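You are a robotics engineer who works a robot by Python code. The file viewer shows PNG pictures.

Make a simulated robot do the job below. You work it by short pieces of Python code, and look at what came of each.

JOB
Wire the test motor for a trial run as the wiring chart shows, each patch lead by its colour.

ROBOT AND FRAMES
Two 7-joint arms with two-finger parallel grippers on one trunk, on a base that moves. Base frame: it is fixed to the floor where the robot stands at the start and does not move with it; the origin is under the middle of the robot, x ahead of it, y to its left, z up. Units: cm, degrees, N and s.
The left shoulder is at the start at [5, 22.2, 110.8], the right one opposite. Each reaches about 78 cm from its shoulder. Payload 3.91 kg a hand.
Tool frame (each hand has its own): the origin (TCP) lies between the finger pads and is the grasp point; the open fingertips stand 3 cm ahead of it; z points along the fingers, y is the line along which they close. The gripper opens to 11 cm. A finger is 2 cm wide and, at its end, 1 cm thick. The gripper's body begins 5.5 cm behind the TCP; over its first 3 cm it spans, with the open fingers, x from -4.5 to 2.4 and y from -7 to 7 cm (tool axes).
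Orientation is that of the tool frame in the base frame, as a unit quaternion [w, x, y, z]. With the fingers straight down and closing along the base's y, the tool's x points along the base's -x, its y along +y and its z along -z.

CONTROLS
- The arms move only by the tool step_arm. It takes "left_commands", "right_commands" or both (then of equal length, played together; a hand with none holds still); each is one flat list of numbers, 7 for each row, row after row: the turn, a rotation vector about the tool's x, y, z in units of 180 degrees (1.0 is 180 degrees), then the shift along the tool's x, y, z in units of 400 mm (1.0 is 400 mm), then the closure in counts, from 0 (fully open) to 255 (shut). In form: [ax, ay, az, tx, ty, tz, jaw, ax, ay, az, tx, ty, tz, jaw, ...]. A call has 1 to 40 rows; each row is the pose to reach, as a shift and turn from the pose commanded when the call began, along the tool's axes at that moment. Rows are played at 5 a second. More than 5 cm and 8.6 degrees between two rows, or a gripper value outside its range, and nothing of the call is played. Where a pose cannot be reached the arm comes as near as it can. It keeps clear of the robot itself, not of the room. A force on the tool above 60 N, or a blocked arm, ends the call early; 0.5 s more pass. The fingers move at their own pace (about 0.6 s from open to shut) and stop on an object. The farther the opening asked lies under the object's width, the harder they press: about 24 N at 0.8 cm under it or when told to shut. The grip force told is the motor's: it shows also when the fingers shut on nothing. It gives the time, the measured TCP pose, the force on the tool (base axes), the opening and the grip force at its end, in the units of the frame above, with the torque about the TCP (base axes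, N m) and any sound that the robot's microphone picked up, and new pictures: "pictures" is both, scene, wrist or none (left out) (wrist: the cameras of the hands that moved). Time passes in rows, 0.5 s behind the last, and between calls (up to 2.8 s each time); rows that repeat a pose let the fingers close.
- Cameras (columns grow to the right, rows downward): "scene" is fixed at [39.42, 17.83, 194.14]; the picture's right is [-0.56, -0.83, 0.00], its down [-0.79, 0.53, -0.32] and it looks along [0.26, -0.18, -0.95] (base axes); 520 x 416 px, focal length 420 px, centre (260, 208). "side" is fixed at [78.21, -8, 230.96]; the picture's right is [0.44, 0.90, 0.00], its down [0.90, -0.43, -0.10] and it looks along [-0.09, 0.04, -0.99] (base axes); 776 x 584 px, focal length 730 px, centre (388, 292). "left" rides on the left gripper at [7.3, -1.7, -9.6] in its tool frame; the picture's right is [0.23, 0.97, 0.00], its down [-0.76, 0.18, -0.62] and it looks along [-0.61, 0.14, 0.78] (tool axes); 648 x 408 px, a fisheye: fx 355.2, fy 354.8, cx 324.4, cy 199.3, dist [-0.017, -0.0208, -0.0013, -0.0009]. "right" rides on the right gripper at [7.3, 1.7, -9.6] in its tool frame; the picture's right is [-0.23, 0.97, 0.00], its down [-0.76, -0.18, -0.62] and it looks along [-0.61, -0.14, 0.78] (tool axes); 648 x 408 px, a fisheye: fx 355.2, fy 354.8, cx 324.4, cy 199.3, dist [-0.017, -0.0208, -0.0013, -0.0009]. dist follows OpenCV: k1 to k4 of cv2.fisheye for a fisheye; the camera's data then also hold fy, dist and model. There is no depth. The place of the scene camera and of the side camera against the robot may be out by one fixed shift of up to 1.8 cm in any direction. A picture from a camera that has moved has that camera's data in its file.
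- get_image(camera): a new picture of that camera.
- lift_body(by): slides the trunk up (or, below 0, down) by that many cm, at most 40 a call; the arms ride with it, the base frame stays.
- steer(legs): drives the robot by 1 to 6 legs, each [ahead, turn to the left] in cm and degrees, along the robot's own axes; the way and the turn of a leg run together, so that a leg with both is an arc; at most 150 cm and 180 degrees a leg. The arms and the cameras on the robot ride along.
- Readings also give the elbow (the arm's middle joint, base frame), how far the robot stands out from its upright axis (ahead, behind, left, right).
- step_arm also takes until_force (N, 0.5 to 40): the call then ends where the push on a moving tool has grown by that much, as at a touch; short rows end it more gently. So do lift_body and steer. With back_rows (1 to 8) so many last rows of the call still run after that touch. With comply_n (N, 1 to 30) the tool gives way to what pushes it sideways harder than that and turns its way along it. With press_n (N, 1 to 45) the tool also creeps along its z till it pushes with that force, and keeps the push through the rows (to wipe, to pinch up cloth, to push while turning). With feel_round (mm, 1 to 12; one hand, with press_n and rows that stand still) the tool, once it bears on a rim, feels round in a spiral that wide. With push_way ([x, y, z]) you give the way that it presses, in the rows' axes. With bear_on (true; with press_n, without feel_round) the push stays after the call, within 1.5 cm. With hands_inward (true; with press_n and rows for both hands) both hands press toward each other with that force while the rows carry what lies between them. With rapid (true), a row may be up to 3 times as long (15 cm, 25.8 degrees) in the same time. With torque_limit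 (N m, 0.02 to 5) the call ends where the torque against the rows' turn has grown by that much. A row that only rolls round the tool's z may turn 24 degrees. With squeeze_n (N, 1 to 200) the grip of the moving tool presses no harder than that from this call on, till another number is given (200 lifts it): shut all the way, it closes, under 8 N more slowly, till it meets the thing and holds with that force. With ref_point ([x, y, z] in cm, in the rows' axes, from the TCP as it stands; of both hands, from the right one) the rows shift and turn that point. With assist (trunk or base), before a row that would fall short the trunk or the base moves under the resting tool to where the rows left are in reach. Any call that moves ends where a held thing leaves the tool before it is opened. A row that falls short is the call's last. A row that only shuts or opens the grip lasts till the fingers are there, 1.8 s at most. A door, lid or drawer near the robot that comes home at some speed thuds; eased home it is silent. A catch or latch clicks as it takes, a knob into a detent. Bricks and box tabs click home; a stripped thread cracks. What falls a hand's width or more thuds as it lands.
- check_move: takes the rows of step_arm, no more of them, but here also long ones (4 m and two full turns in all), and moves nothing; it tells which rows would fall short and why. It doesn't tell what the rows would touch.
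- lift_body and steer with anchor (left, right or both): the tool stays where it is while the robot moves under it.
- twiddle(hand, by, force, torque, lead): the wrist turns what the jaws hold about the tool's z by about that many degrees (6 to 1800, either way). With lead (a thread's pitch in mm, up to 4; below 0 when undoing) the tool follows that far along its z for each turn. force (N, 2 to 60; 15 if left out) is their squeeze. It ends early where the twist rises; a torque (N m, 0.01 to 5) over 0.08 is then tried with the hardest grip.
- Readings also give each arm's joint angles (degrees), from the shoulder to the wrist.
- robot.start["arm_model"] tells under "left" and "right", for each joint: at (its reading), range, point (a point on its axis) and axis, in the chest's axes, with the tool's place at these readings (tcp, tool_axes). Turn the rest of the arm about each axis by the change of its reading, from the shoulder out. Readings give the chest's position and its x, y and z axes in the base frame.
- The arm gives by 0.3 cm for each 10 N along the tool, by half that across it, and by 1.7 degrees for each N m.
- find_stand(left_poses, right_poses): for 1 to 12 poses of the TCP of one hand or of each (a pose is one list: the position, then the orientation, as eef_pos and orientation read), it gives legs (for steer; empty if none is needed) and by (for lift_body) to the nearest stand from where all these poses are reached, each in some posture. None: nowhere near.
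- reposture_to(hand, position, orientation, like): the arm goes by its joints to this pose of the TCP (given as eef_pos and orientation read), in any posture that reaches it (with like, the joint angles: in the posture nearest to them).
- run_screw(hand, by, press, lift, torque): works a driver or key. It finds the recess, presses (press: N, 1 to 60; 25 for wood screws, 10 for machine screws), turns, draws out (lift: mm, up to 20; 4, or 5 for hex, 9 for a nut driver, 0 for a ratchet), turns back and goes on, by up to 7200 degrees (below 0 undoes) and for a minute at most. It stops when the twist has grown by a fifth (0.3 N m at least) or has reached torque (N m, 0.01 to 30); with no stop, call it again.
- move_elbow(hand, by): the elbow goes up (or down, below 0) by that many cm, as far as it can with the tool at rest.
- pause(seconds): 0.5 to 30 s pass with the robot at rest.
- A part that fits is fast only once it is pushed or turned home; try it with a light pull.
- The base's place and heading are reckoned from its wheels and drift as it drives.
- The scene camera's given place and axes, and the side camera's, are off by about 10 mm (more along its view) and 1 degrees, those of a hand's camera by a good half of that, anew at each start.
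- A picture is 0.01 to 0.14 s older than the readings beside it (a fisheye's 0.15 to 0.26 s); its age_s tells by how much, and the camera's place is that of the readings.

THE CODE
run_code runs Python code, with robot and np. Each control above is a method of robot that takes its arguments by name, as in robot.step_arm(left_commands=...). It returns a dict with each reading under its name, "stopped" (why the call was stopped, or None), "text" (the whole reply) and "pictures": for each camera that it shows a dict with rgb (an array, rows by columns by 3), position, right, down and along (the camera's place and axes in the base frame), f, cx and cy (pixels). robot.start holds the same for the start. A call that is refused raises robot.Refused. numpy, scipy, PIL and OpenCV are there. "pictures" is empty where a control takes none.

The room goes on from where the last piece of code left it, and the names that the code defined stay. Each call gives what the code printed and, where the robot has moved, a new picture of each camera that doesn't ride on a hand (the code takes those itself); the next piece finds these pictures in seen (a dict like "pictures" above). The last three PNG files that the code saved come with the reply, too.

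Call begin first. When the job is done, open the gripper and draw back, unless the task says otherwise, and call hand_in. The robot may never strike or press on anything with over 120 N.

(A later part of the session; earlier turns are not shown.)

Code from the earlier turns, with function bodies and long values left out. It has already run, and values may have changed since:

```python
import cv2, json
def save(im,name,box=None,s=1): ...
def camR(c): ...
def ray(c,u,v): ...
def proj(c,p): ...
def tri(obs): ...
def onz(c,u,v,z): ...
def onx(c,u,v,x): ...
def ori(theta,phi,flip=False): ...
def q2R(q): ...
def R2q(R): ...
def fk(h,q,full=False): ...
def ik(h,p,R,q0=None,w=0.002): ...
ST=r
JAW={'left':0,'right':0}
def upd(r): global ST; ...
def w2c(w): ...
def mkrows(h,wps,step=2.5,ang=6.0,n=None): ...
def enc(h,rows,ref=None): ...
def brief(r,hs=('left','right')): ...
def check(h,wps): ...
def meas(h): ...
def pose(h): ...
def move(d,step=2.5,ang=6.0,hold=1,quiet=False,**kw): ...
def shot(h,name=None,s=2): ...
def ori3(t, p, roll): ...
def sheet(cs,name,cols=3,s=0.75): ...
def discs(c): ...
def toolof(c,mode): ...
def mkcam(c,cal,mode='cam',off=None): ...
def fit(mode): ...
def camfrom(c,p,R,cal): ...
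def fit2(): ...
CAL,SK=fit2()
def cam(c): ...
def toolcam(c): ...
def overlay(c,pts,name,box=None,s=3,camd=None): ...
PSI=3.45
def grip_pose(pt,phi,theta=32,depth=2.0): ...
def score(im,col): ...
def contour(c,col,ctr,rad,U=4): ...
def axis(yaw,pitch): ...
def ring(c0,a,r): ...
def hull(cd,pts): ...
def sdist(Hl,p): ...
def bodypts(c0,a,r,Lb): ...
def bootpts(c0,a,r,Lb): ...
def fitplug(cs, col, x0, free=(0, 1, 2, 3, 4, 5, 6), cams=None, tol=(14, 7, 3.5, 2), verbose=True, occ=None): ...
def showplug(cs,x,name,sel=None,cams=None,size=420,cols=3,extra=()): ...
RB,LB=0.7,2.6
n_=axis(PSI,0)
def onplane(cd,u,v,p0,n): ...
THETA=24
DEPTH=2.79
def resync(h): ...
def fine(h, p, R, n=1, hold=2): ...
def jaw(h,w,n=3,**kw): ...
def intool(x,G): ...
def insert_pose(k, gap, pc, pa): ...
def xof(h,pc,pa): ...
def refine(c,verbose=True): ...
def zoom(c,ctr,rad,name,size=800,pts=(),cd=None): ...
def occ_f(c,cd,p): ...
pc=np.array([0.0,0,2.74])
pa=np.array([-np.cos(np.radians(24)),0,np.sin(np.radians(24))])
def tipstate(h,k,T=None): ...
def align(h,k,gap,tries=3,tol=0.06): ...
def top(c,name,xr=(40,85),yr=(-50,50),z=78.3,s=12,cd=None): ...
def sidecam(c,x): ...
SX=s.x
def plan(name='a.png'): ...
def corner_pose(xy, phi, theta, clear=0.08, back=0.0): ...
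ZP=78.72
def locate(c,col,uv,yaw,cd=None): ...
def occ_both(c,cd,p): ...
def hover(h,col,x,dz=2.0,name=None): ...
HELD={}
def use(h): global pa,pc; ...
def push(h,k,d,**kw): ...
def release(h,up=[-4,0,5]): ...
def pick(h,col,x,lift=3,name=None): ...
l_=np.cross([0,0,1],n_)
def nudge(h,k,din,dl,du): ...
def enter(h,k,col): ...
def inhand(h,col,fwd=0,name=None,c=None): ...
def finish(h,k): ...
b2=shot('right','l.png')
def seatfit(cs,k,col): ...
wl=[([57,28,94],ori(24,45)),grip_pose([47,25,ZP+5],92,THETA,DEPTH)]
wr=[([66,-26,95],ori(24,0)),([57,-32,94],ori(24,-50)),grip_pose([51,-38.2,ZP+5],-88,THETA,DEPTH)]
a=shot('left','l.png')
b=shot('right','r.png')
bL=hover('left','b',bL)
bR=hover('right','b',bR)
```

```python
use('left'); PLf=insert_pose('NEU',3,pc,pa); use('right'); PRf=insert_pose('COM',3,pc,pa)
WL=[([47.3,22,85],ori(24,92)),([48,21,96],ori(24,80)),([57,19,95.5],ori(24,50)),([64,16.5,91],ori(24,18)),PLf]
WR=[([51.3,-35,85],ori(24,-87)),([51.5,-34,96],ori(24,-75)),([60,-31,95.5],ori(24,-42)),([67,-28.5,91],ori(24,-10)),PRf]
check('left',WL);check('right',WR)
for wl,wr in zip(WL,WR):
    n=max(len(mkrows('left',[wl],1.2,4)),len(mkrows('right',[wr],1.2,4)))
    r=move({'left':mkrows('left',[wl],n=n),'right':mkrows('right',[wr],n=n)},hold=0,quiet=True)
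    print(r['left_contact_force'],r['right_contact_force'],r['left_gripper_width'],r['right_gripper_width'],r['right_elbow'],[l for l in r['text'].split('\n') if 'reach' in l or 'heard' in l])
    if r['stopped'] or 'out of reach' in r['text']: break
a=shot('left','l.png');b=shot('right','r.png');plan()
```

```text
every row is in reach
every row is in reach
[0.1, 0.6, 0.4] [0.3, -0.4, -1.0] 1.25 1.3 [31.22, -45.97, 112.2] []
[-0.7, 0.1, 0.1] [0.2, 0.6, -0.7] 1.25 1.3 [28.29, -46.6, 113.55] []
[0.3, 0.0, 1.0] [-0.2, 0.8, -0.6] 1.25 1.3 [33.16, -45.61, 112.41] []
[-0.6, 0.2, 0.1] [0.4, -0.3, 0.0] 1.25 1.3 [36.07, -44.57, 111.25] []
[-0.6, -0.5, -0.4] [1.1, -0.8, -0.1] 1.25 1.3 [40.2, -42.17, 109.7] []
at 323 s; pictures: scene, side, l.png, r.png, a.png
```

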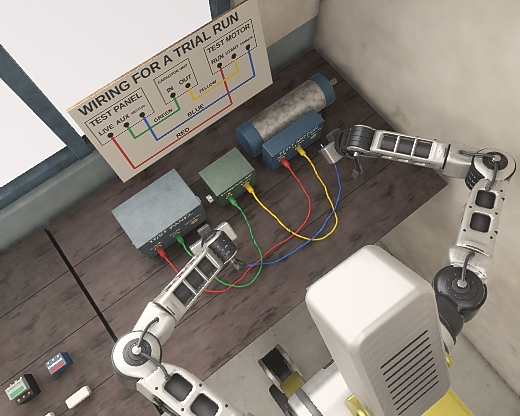

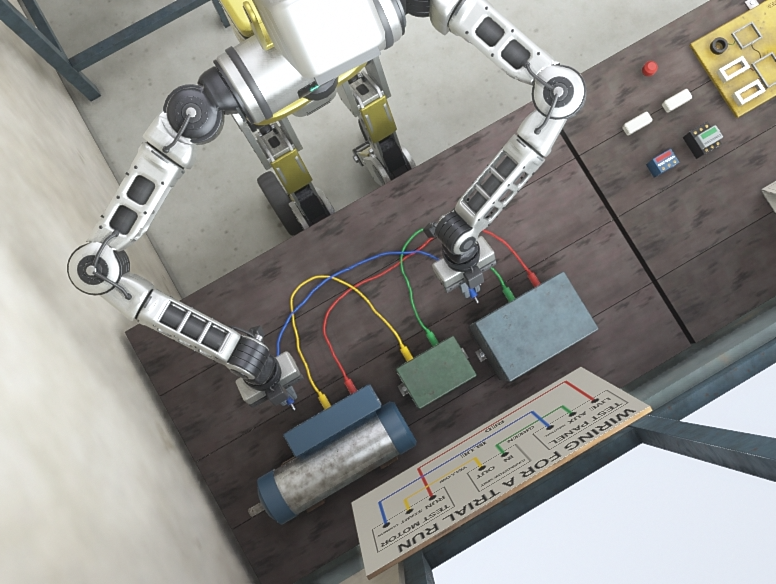

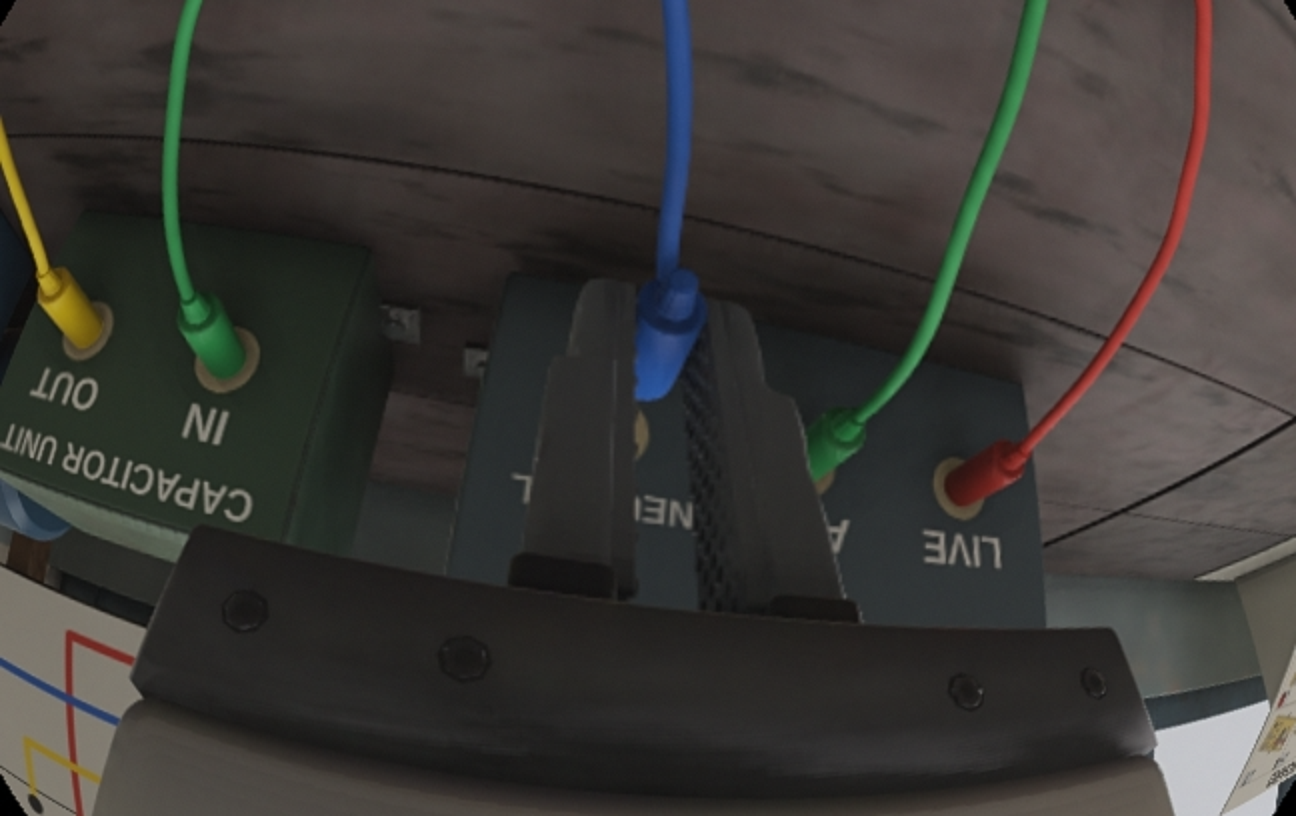

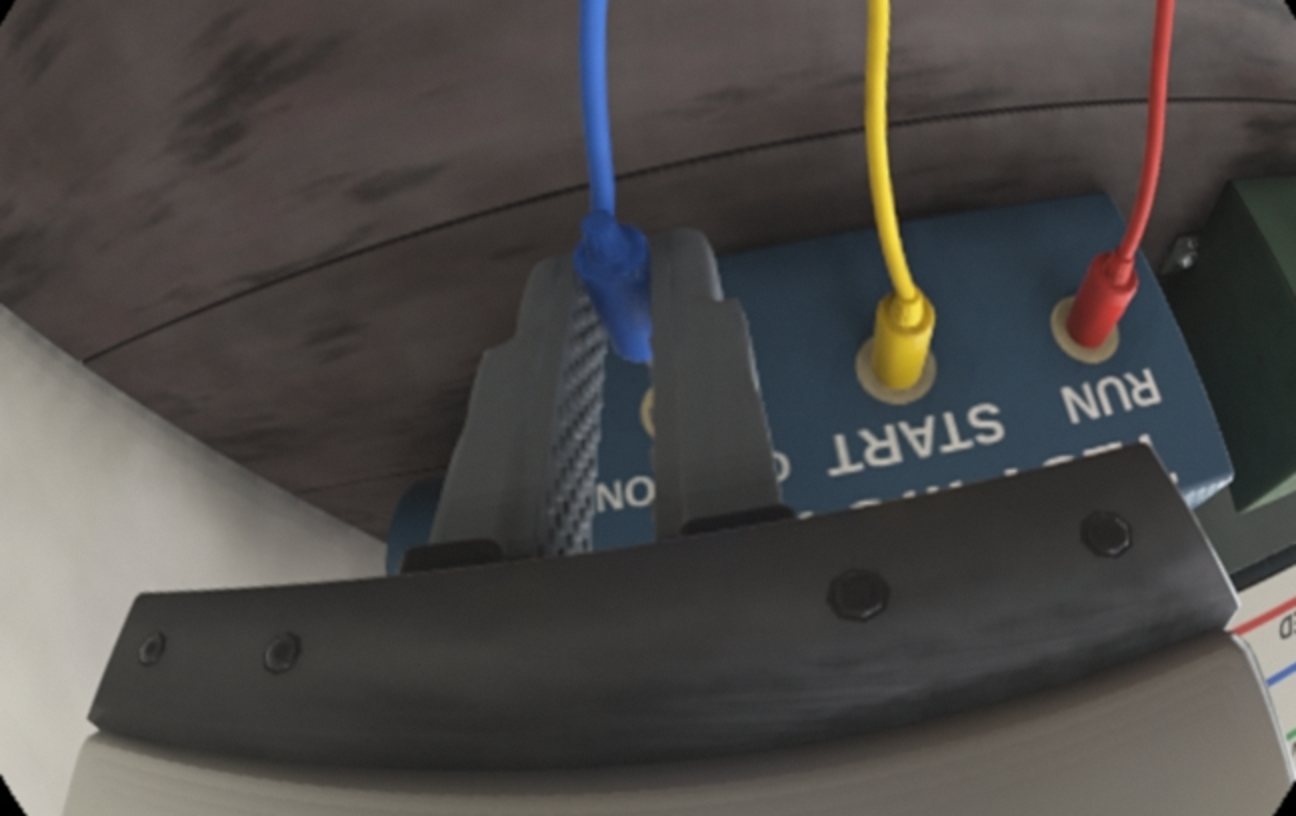

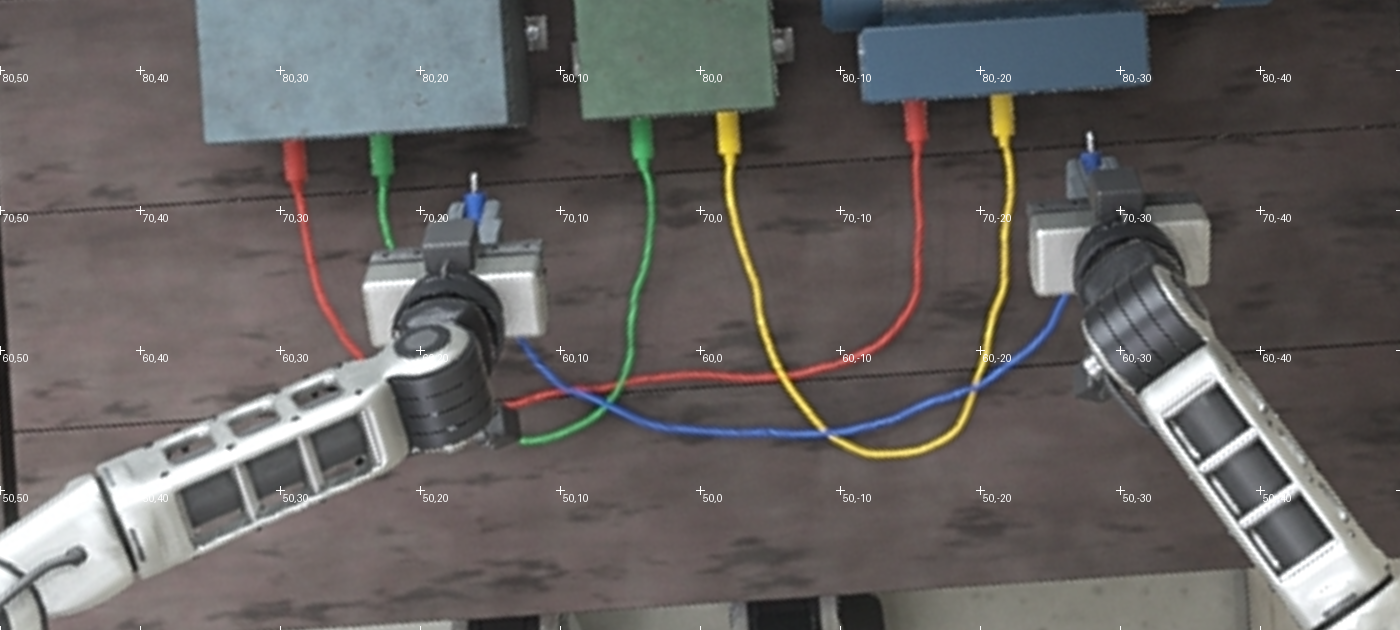

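```python
_score=score
def score(im,col):
    if col=='b':
        im=im.astype(float); return im[...,2]-im[...,1]*0.8-im[...,0]*0.2
    return _score(im,col)
print(HELD['left']['x'],HELD['right']['x'])
inhand('left','b',HELD['leftfwd']); inhand('right','b',HELD['rightfwd'],'r.png')
assert abs(HELD['left']['x'][2]-0.17)<0.15 and abs(HELD['left']['x'][4])<4
e=enter('left','NEU','b')
if e[0]>0.35: print(finish('left','NEU'))
a=shot('left','l.png')
```

```text
[ 0.26 -0.05  0.17  0.   -1.7   0.7   2.6 ] [-0.04  0.16  0.17  0.    0.02  0.7   2.6 ]
plug [ 0.26 -0.01  0.14  0.    0.42  0.7   2.6 ] rms 0.13 [50]
plug [-0.04  0.15  0.19  0.    3.52  0.7   2.6 ] rms 0.31 [57]
  err left [ 0.04 -0.34  0.25] [ 0.45  0.17 -0.15]
plug [0.26 0.   0.12 0.   0.19 0.7  2.6 ] rms 0.14 [50]
no discs
tip [-0.46  0.19 -0.16] [0.13 0.11]
no discs
nudge -> [-0.33 -0.05 -0.13] (raw [-0.33 -0.05 -0.13] ) F [-0.2, 0.8, 0.1]
no discs
nudge -> [-0.47  0.08  0.08] (raw [-0.47  0.08  0.08] ) F [0.0, 0.7, -0.2]
no discs
nudge -> [-0.4   0.07 -0.13] (raw [-0.4   0.07 -0.13] ) F [0.2, -0.6, -1.3]
no discs
entered: tip [ 0.39  0.09 -0.  ] [0.4  0.11] F [-3.1, 1.4, 0.6] False
push 0.2 tip [ 0.49  0.03 -0.05] [ 0.15 -0.12] F [-3.66  1.54  0.83] w 1.25 [] 
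push 0.2 tip [ 0.73 -0.08 -0.02] [ 0.15 -0.12] F [-3.    1.2   0.45] w 1.25 [] 
push 0.4 tip [1.04 0.07 0.03] [ 0.18 -0.47] F [-7.22  0.76 -0.23] w 1.25 [] 
push 0.3 tip [ 1.1   0.13 -0.1 ] [ 0.06 -0.47] F [-11.29   0.86   1.74] w 1.25 [] 
push 0.25 tip [1.48 0.02 0.02] [ 0.15 -0.36] F [-9.3   1.08  1.53] w 1.25 ['heard: snap'] 
push 0.2 tip [1.51 0.02 0.01] [ 0.15 -0.48] F [-11.28   1.14   1.73] w 1.25 [] 
push 0.2 tip [1.51 0.01 0.01] [ 0.18 -0.58] F [-17.53   1.68   4.61] w 1.25 [] 
push -0.7 tip [1.51 0.02 0.01] [0.13 0.11] F [-0.15  0.18 -0.81] w 1.25 [] 
push -0.1 tip [1.52 0.03 0.02] [0.26 0.22] F [ 0.19  0.08 -0.1 ] w 1.25 [] 
push -0.1 tip [1.51 0.01 0.02] [0.02 0.35] F [ 3.02 -0.08 -0.9 ] w 1.25 [] 
pull 3.0 depth 1.51
push 0.3 tip [1.51 0.01 0.01] [ 0.04 -0.  ] F [-2.58  1.33  0.7 ] w 1.25 [] 
True
at 348 s; pictures: scene, side, r.png, a.png, l.png
```

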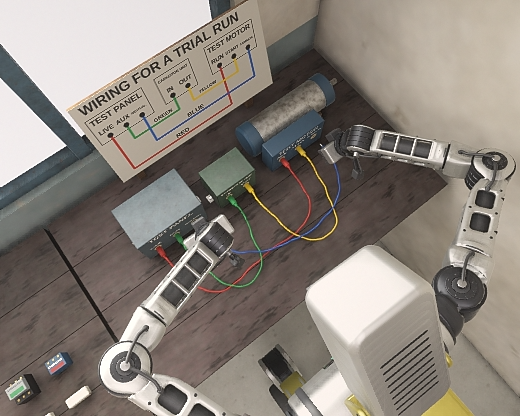

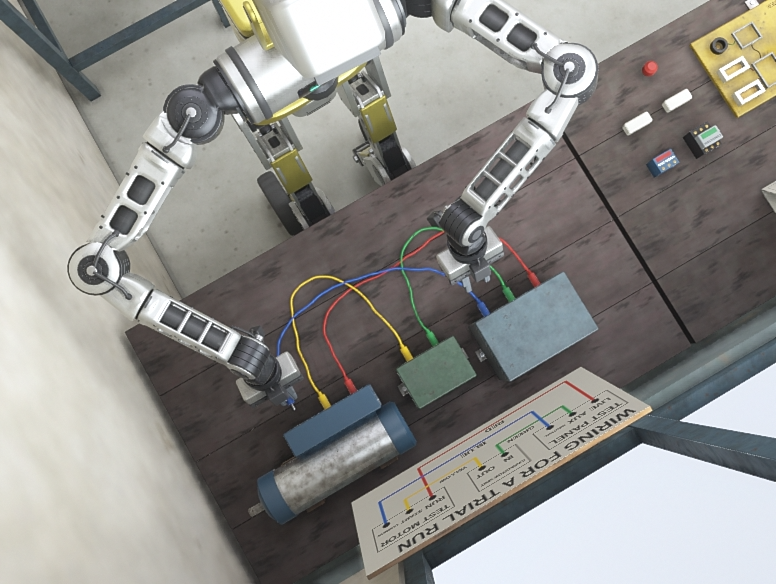

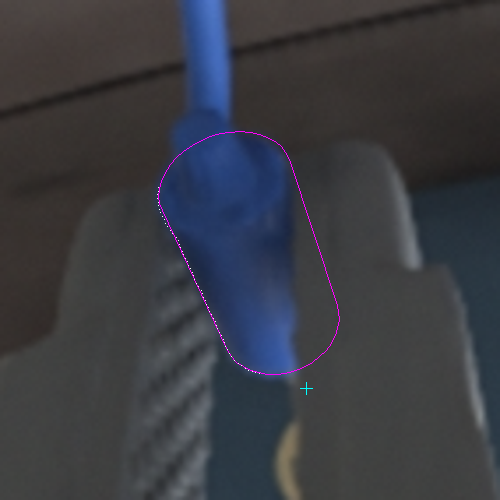

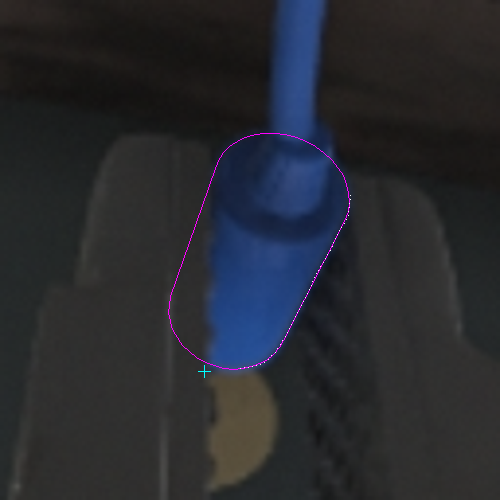

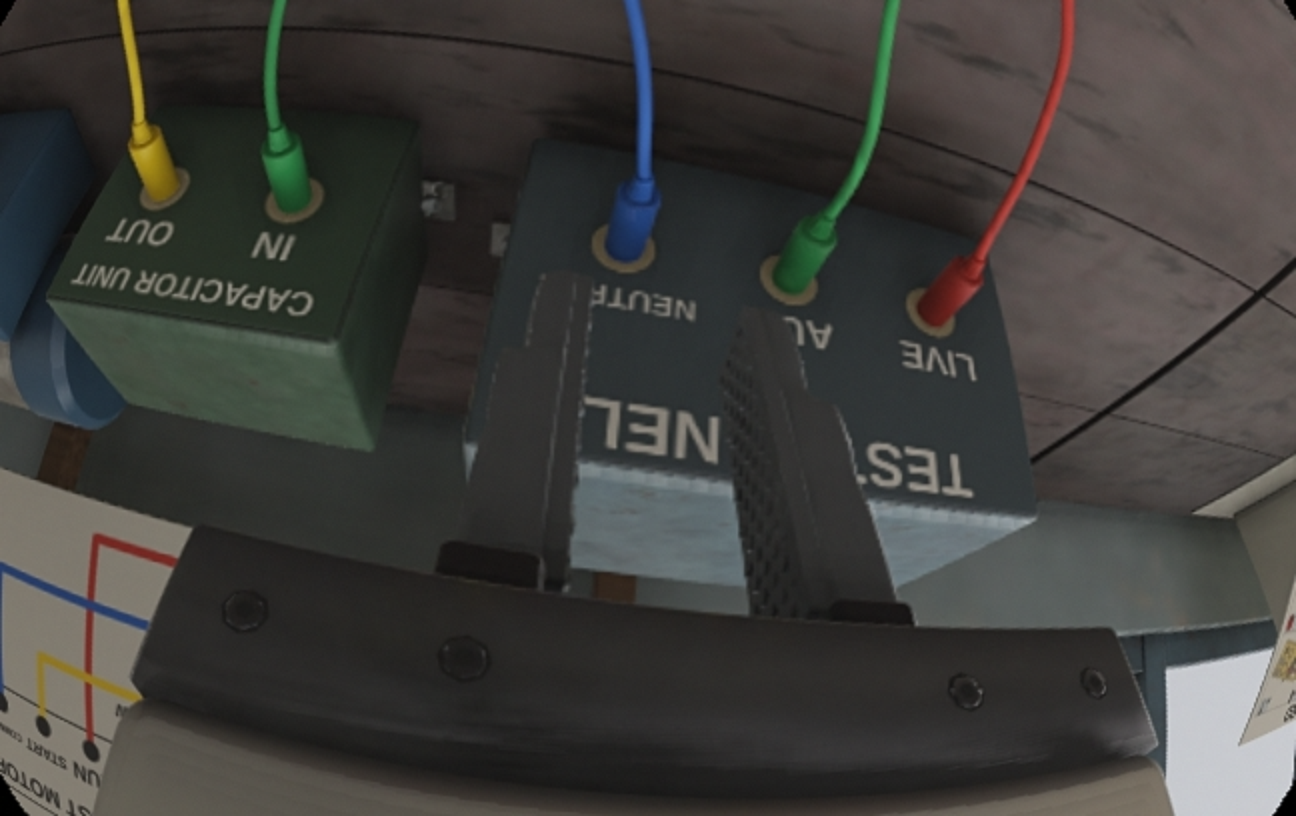

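```python
_inhand=inhand
def inhand(h,col,fwd=0,name=None,c=None):
    x=np.array([0.0,0.14,0.16,0,1.8,RB,LB]); R=ori(THETA,0); p=-DEPTH*R[:,2]
    HELD[h]=dict(x=x,pc=R.T@(x[:3]-p),pa=R.T@axis(x[3],x[4])); return x
inhand('right','b')
e=enter('right','COM','b')
if e[0]>0.35: print(finish('right','COM'))
inhand=_inhand
b=shot('right','r.png')
```

```text
no discs
tip [-0.41 -0.05  0.13] [ 0.24 -0.06]
no discs
nudge -> [-0.45 -0.07 -0.17] (raw [-0.45 -0.07 -0.17] ) F [0.7, -0.2, -0.3]
no discs
nudge -> [-0.32 -0.12  0.06] (raw [-0.32 -0.12  0.06] ) F [0.2, -0.4, -0.5]
no discs
nudge -> [-0.31 -0.11  0.05] (raw [-0.31 -0.11  0.05] ) F [-0.2, -0.2, -0.4]
no discs
entered: tip [ 0.38  0.02 -0.06] [ 0.12 -0.42] F [-3.4, -1.3, -0.3] False
push 0.2 tip [ 0.65  0.1  -0.15] [-0.01 -0.4 ] F [-3.01 -1.52  0.04] w 1.29 [] 
push 0.2 tip [ 0.82  0.07 -0.12] [ 0.01 -0.4 ] F [-4.16 -0.2   0.36] w 1.29 [] 
push 0.4 tip [ 0.89 -0.14 -0.08] [ 0.15 -0.39] F [-8.77 -0.38  0.78] w 1.29 [] 
push 0.3 tip [1.36 0.   0.02] [ 0.13 -0.4 ] F [-8.77 -0.97 -0.57] w 1.29 ['heard: snap'] 
push 0.25 tip [ 1.53  0.05 -0.  ] [ 0.12 -0.53] F [-10.42  -0.78   0.05] w 1.29 [] 
push 0.2 tip [ 1.53  0.07 -0.01] [ 0.28 -0.86] F [-17.1   -0.61   3.02] w 1.29 [] 
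push -0.68 tip [1.53 0.07 0.01] [0.15 0.06] F [-1.7  -1.16 -0.63] w 1.29 [] 
push -0.1 tip [ 1.53  0.07 -0.  ] [0.15 0.06] F [ 1.79 -1.63 -2.8 ] w 1.29 [] 
pull 1.7 depth 1.53
push 0.3 tip [ 1.53  0.06 -0.01] [ 0.13 -0.4 ] F [-5.23 -1.87 -0.96] w 1.29 [] 
True
at 372 s; pictures: scene, side, r.png
```

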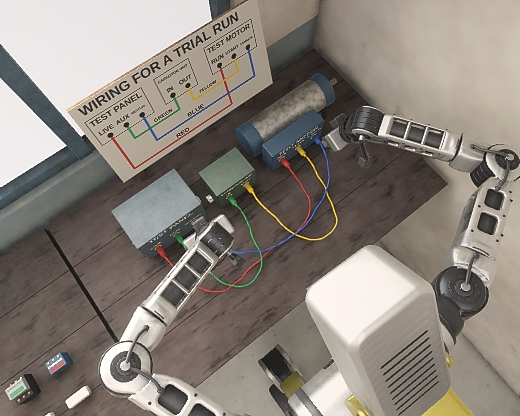

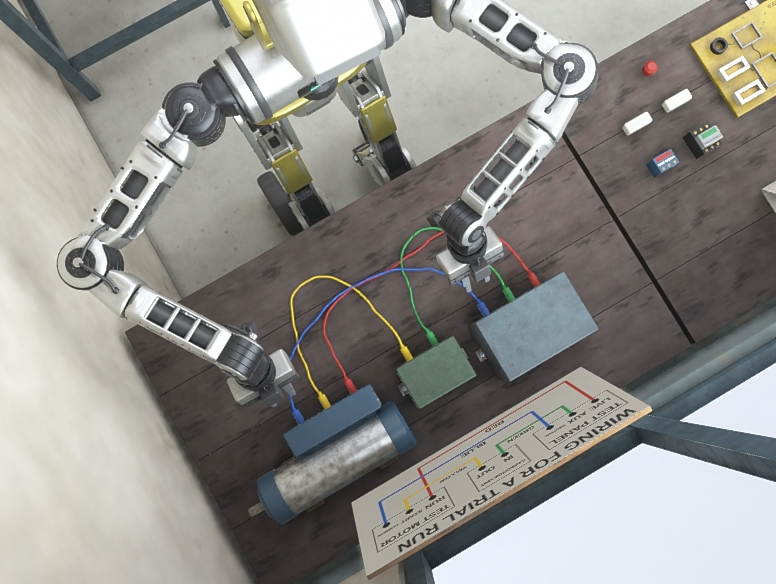

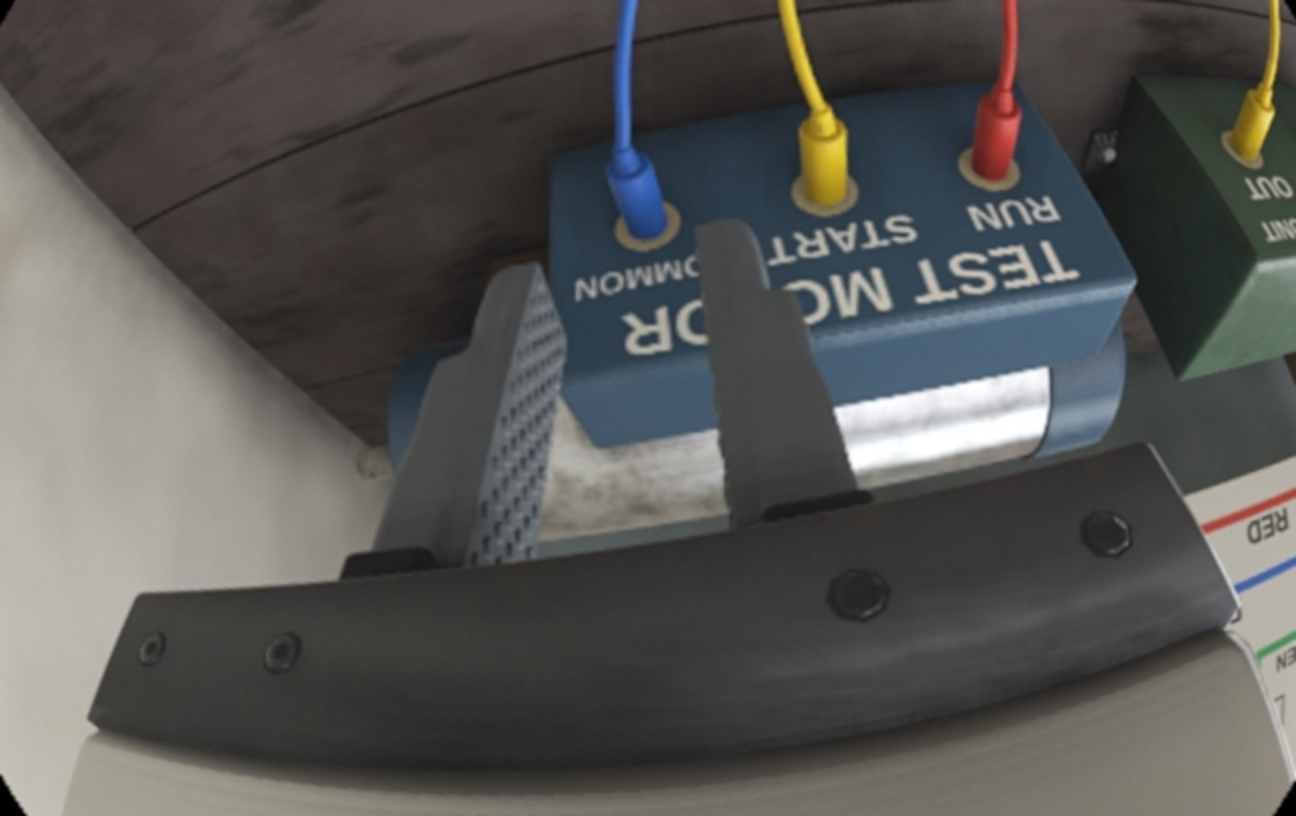

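```python
JAW['left']=JAW['right']=0.
wl=([71,16,98],ori(5,4)); wr=([73,-17,97],ori(5,4))
check('left',wl);check('right',wr)
r=move({'left':wl,'right':wr},step=2,hold=3)
a=shot('left','l.png');b=shot('right','r.png')
COL={'LIVE':'r','AUX':'g','NEU':'b','IN':'g','OUT':'y','RUN':'r','START':'y','COM':'b'}
wl=([54,28,104],ori(15,5)); wr=([56,-20,104],ori(15,5))
check('left',wl);check('right',wr)
r=move({'left':wl,'right':wr},step=2.5,hold=2)
upd(robot.pause(seconds=3))
c=robot.get_image(camera='side')['pictures']['side']; cs_=sidecam(c,SX)
I=top(c,'a.png',xr=(48,84),yr=(-35,36),z=83.1,s=20,cd=cs_)
# how far each plug's rear end stands from its socket face
for k,col in COL.items():
    ts=np.arange(0.8,5,0.02); 
    def prof(off):
        uv=proj(cs_,SK[k]-ts[:,None]*n_+off*l_).astype(np.float32)
        return cv2.remap(score(c['rgb'],col).astype(np.float32),uv[:,0][None],uv[:,1][None],cv2.INTER_LINEAR)[0]
    w=sum(np.clip(prof(o),0,None) for o in np.arange(-1.2,1.21,0.1))
    hi=np.median(w[(ts>1.0)&(ts<2.0)]); lo=np.median(w[ts>4.2])
    print(k,col,round(ts[np.argmax((w<(hi+lo)/2)&(ts>1.5))],2))
```

```text
every row is in reach
every row is in reach
l t 373.7 pos [70.83, 16.03, 97.81] F [-0.5, 0.1, -0.7] M [-0.02, 0.03, 0.0] w 11.01 g 0.1 q [100.5, 16.9, -100.7, 73.8, -82.4, 82.7, -125.4] elb [49.19, 36.82, 118.47]
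r t 373.7 pos [73.06, -17.34, 97.01] F [0.3, 0.1, -0.3] M [-0.03, -0.03, 0.03] w 11.0 g 0.0 q [87.4, 47.1, -81.7, 84.9, -95.7, 92.2, -141.6] elb [48.9, -35.17, 112.94]
  >> left joints allow a turn about the tool's z of: [40.0, -300.0] | right joints allow a turn about the tool's z of: [310.0, -30.0]
  err left [-0.17  0.03 -0.19] [ 0.07 -0.05  0.21]
  err right [ 0.06 -0.34  0.01] [ 0.18 -0.27 -0.03]
every row is in reach
every row is in reach
l t 376.2 pos [53.97, 27.88, 103.8] F [-0.5, -0.1, 0.4] M [0.01, -0.02, 0.02] w 11.01 g 0.0 q [114.5, 57.3, -98.7, 128.8, -86.6, 86.2, -109.0] elb [35.55, 53.02, 120.69]
r t 376.2 pos [55.95, -20.19, 104.02] F [0.2, -0.6, -0.8] M [-0.01, 0.01, 0.02] w 11.0 g 0.2 q [94.0, 76.6, -74.0, 132.1, -88.4, 95.6, -124.8] elb [36.55, -44.28, 115.09]
  >> left joints allow a turn about the tool's z of: [60.0, -280.0] | right joints allow a turn about the tool's z of: [290.0, -40.0]
  err left [-0.03 -0.12 -0.2 ] [-0.16 -0.08 -0.07]
  err right [-0.05 -0.19  0.02] [-0.05 -0.19 -0.2 ]
LIVE r 3.36
AUX g 3.26
NEU b 3.36
IN g 3.46
OUT y 3.48
RUN r 3.44
START y 3.36
COM b 3.28
at 379 s; pictures: scene, side, l.png, r.png, a.png
```

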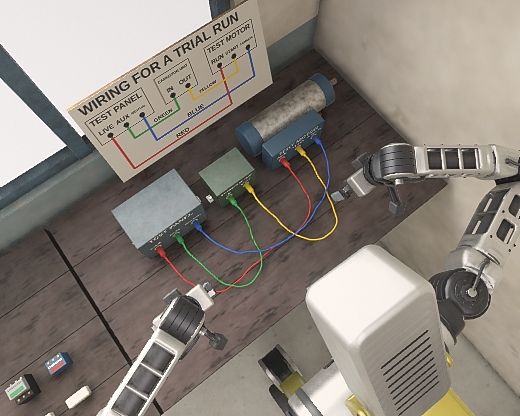

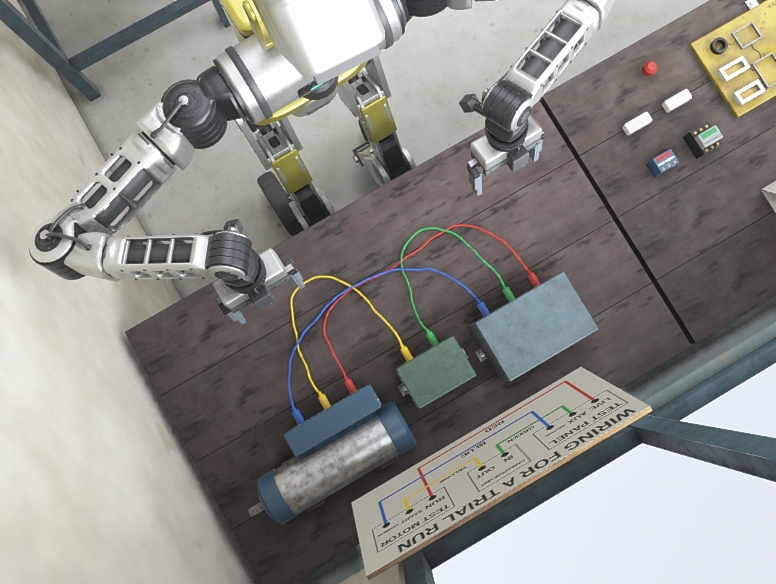

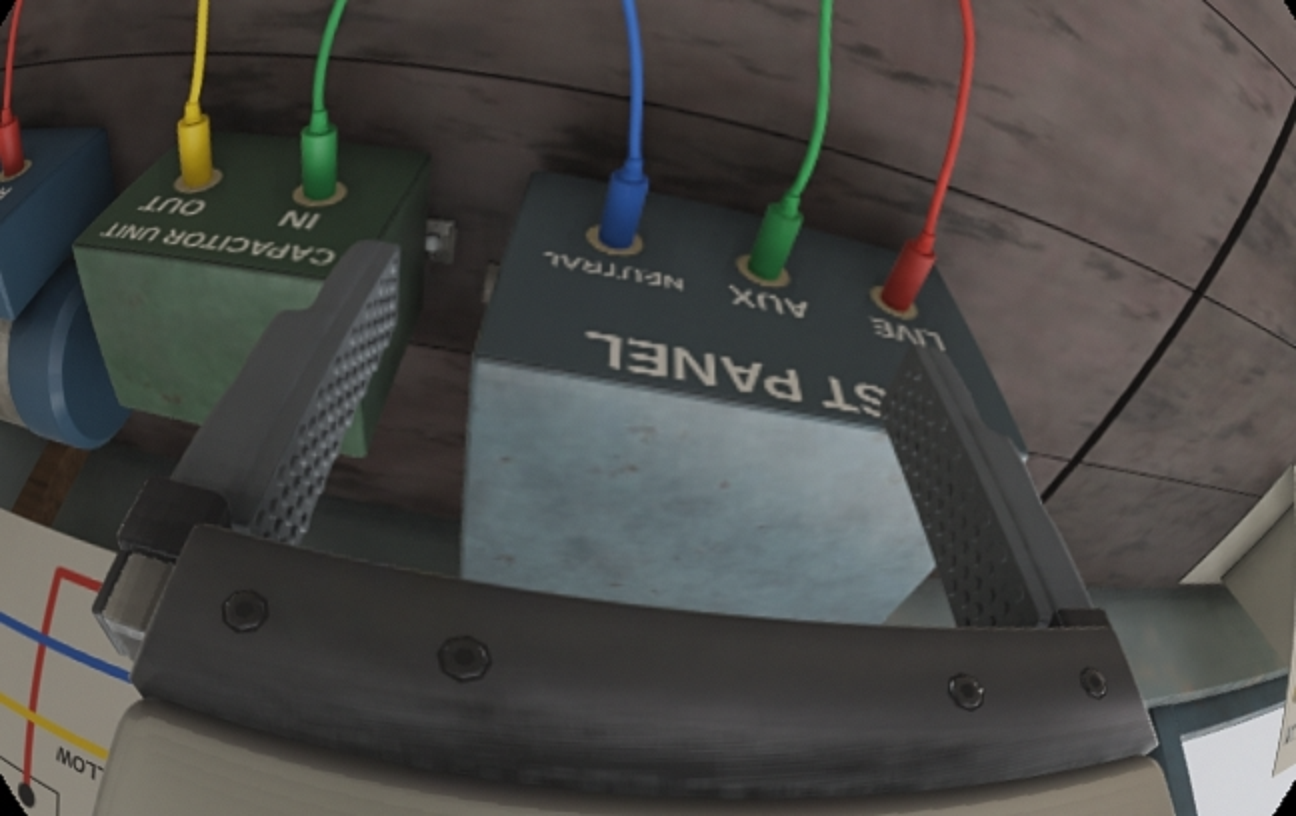

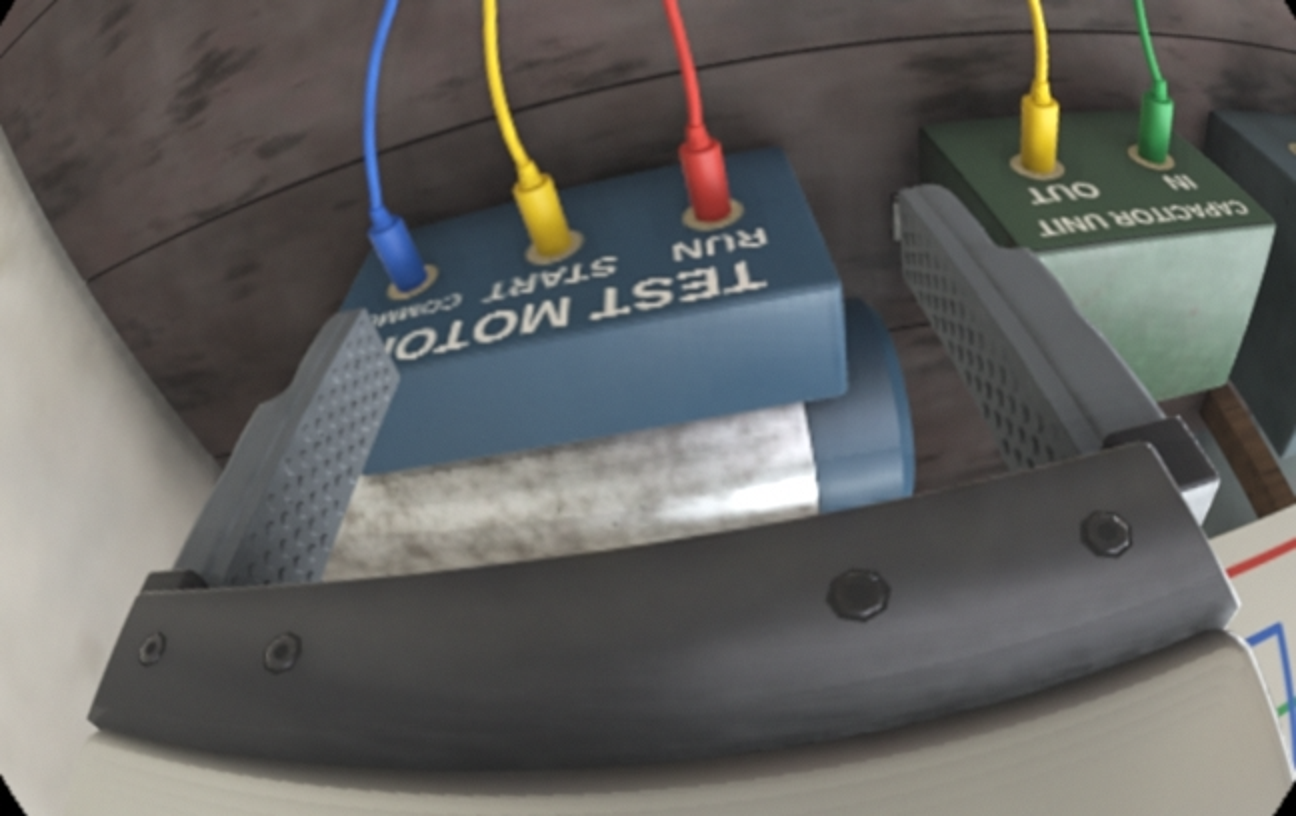

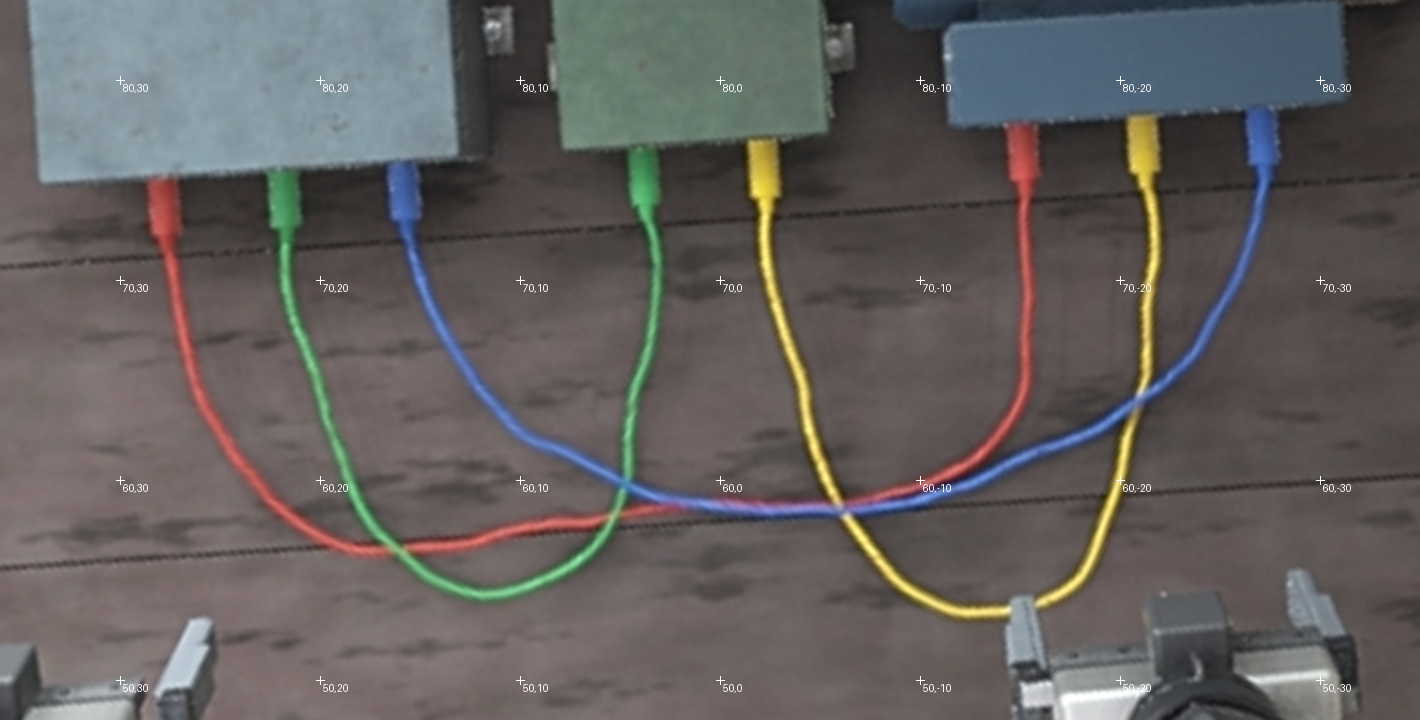

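Request:
hand_in()

```text
Handed in.
```

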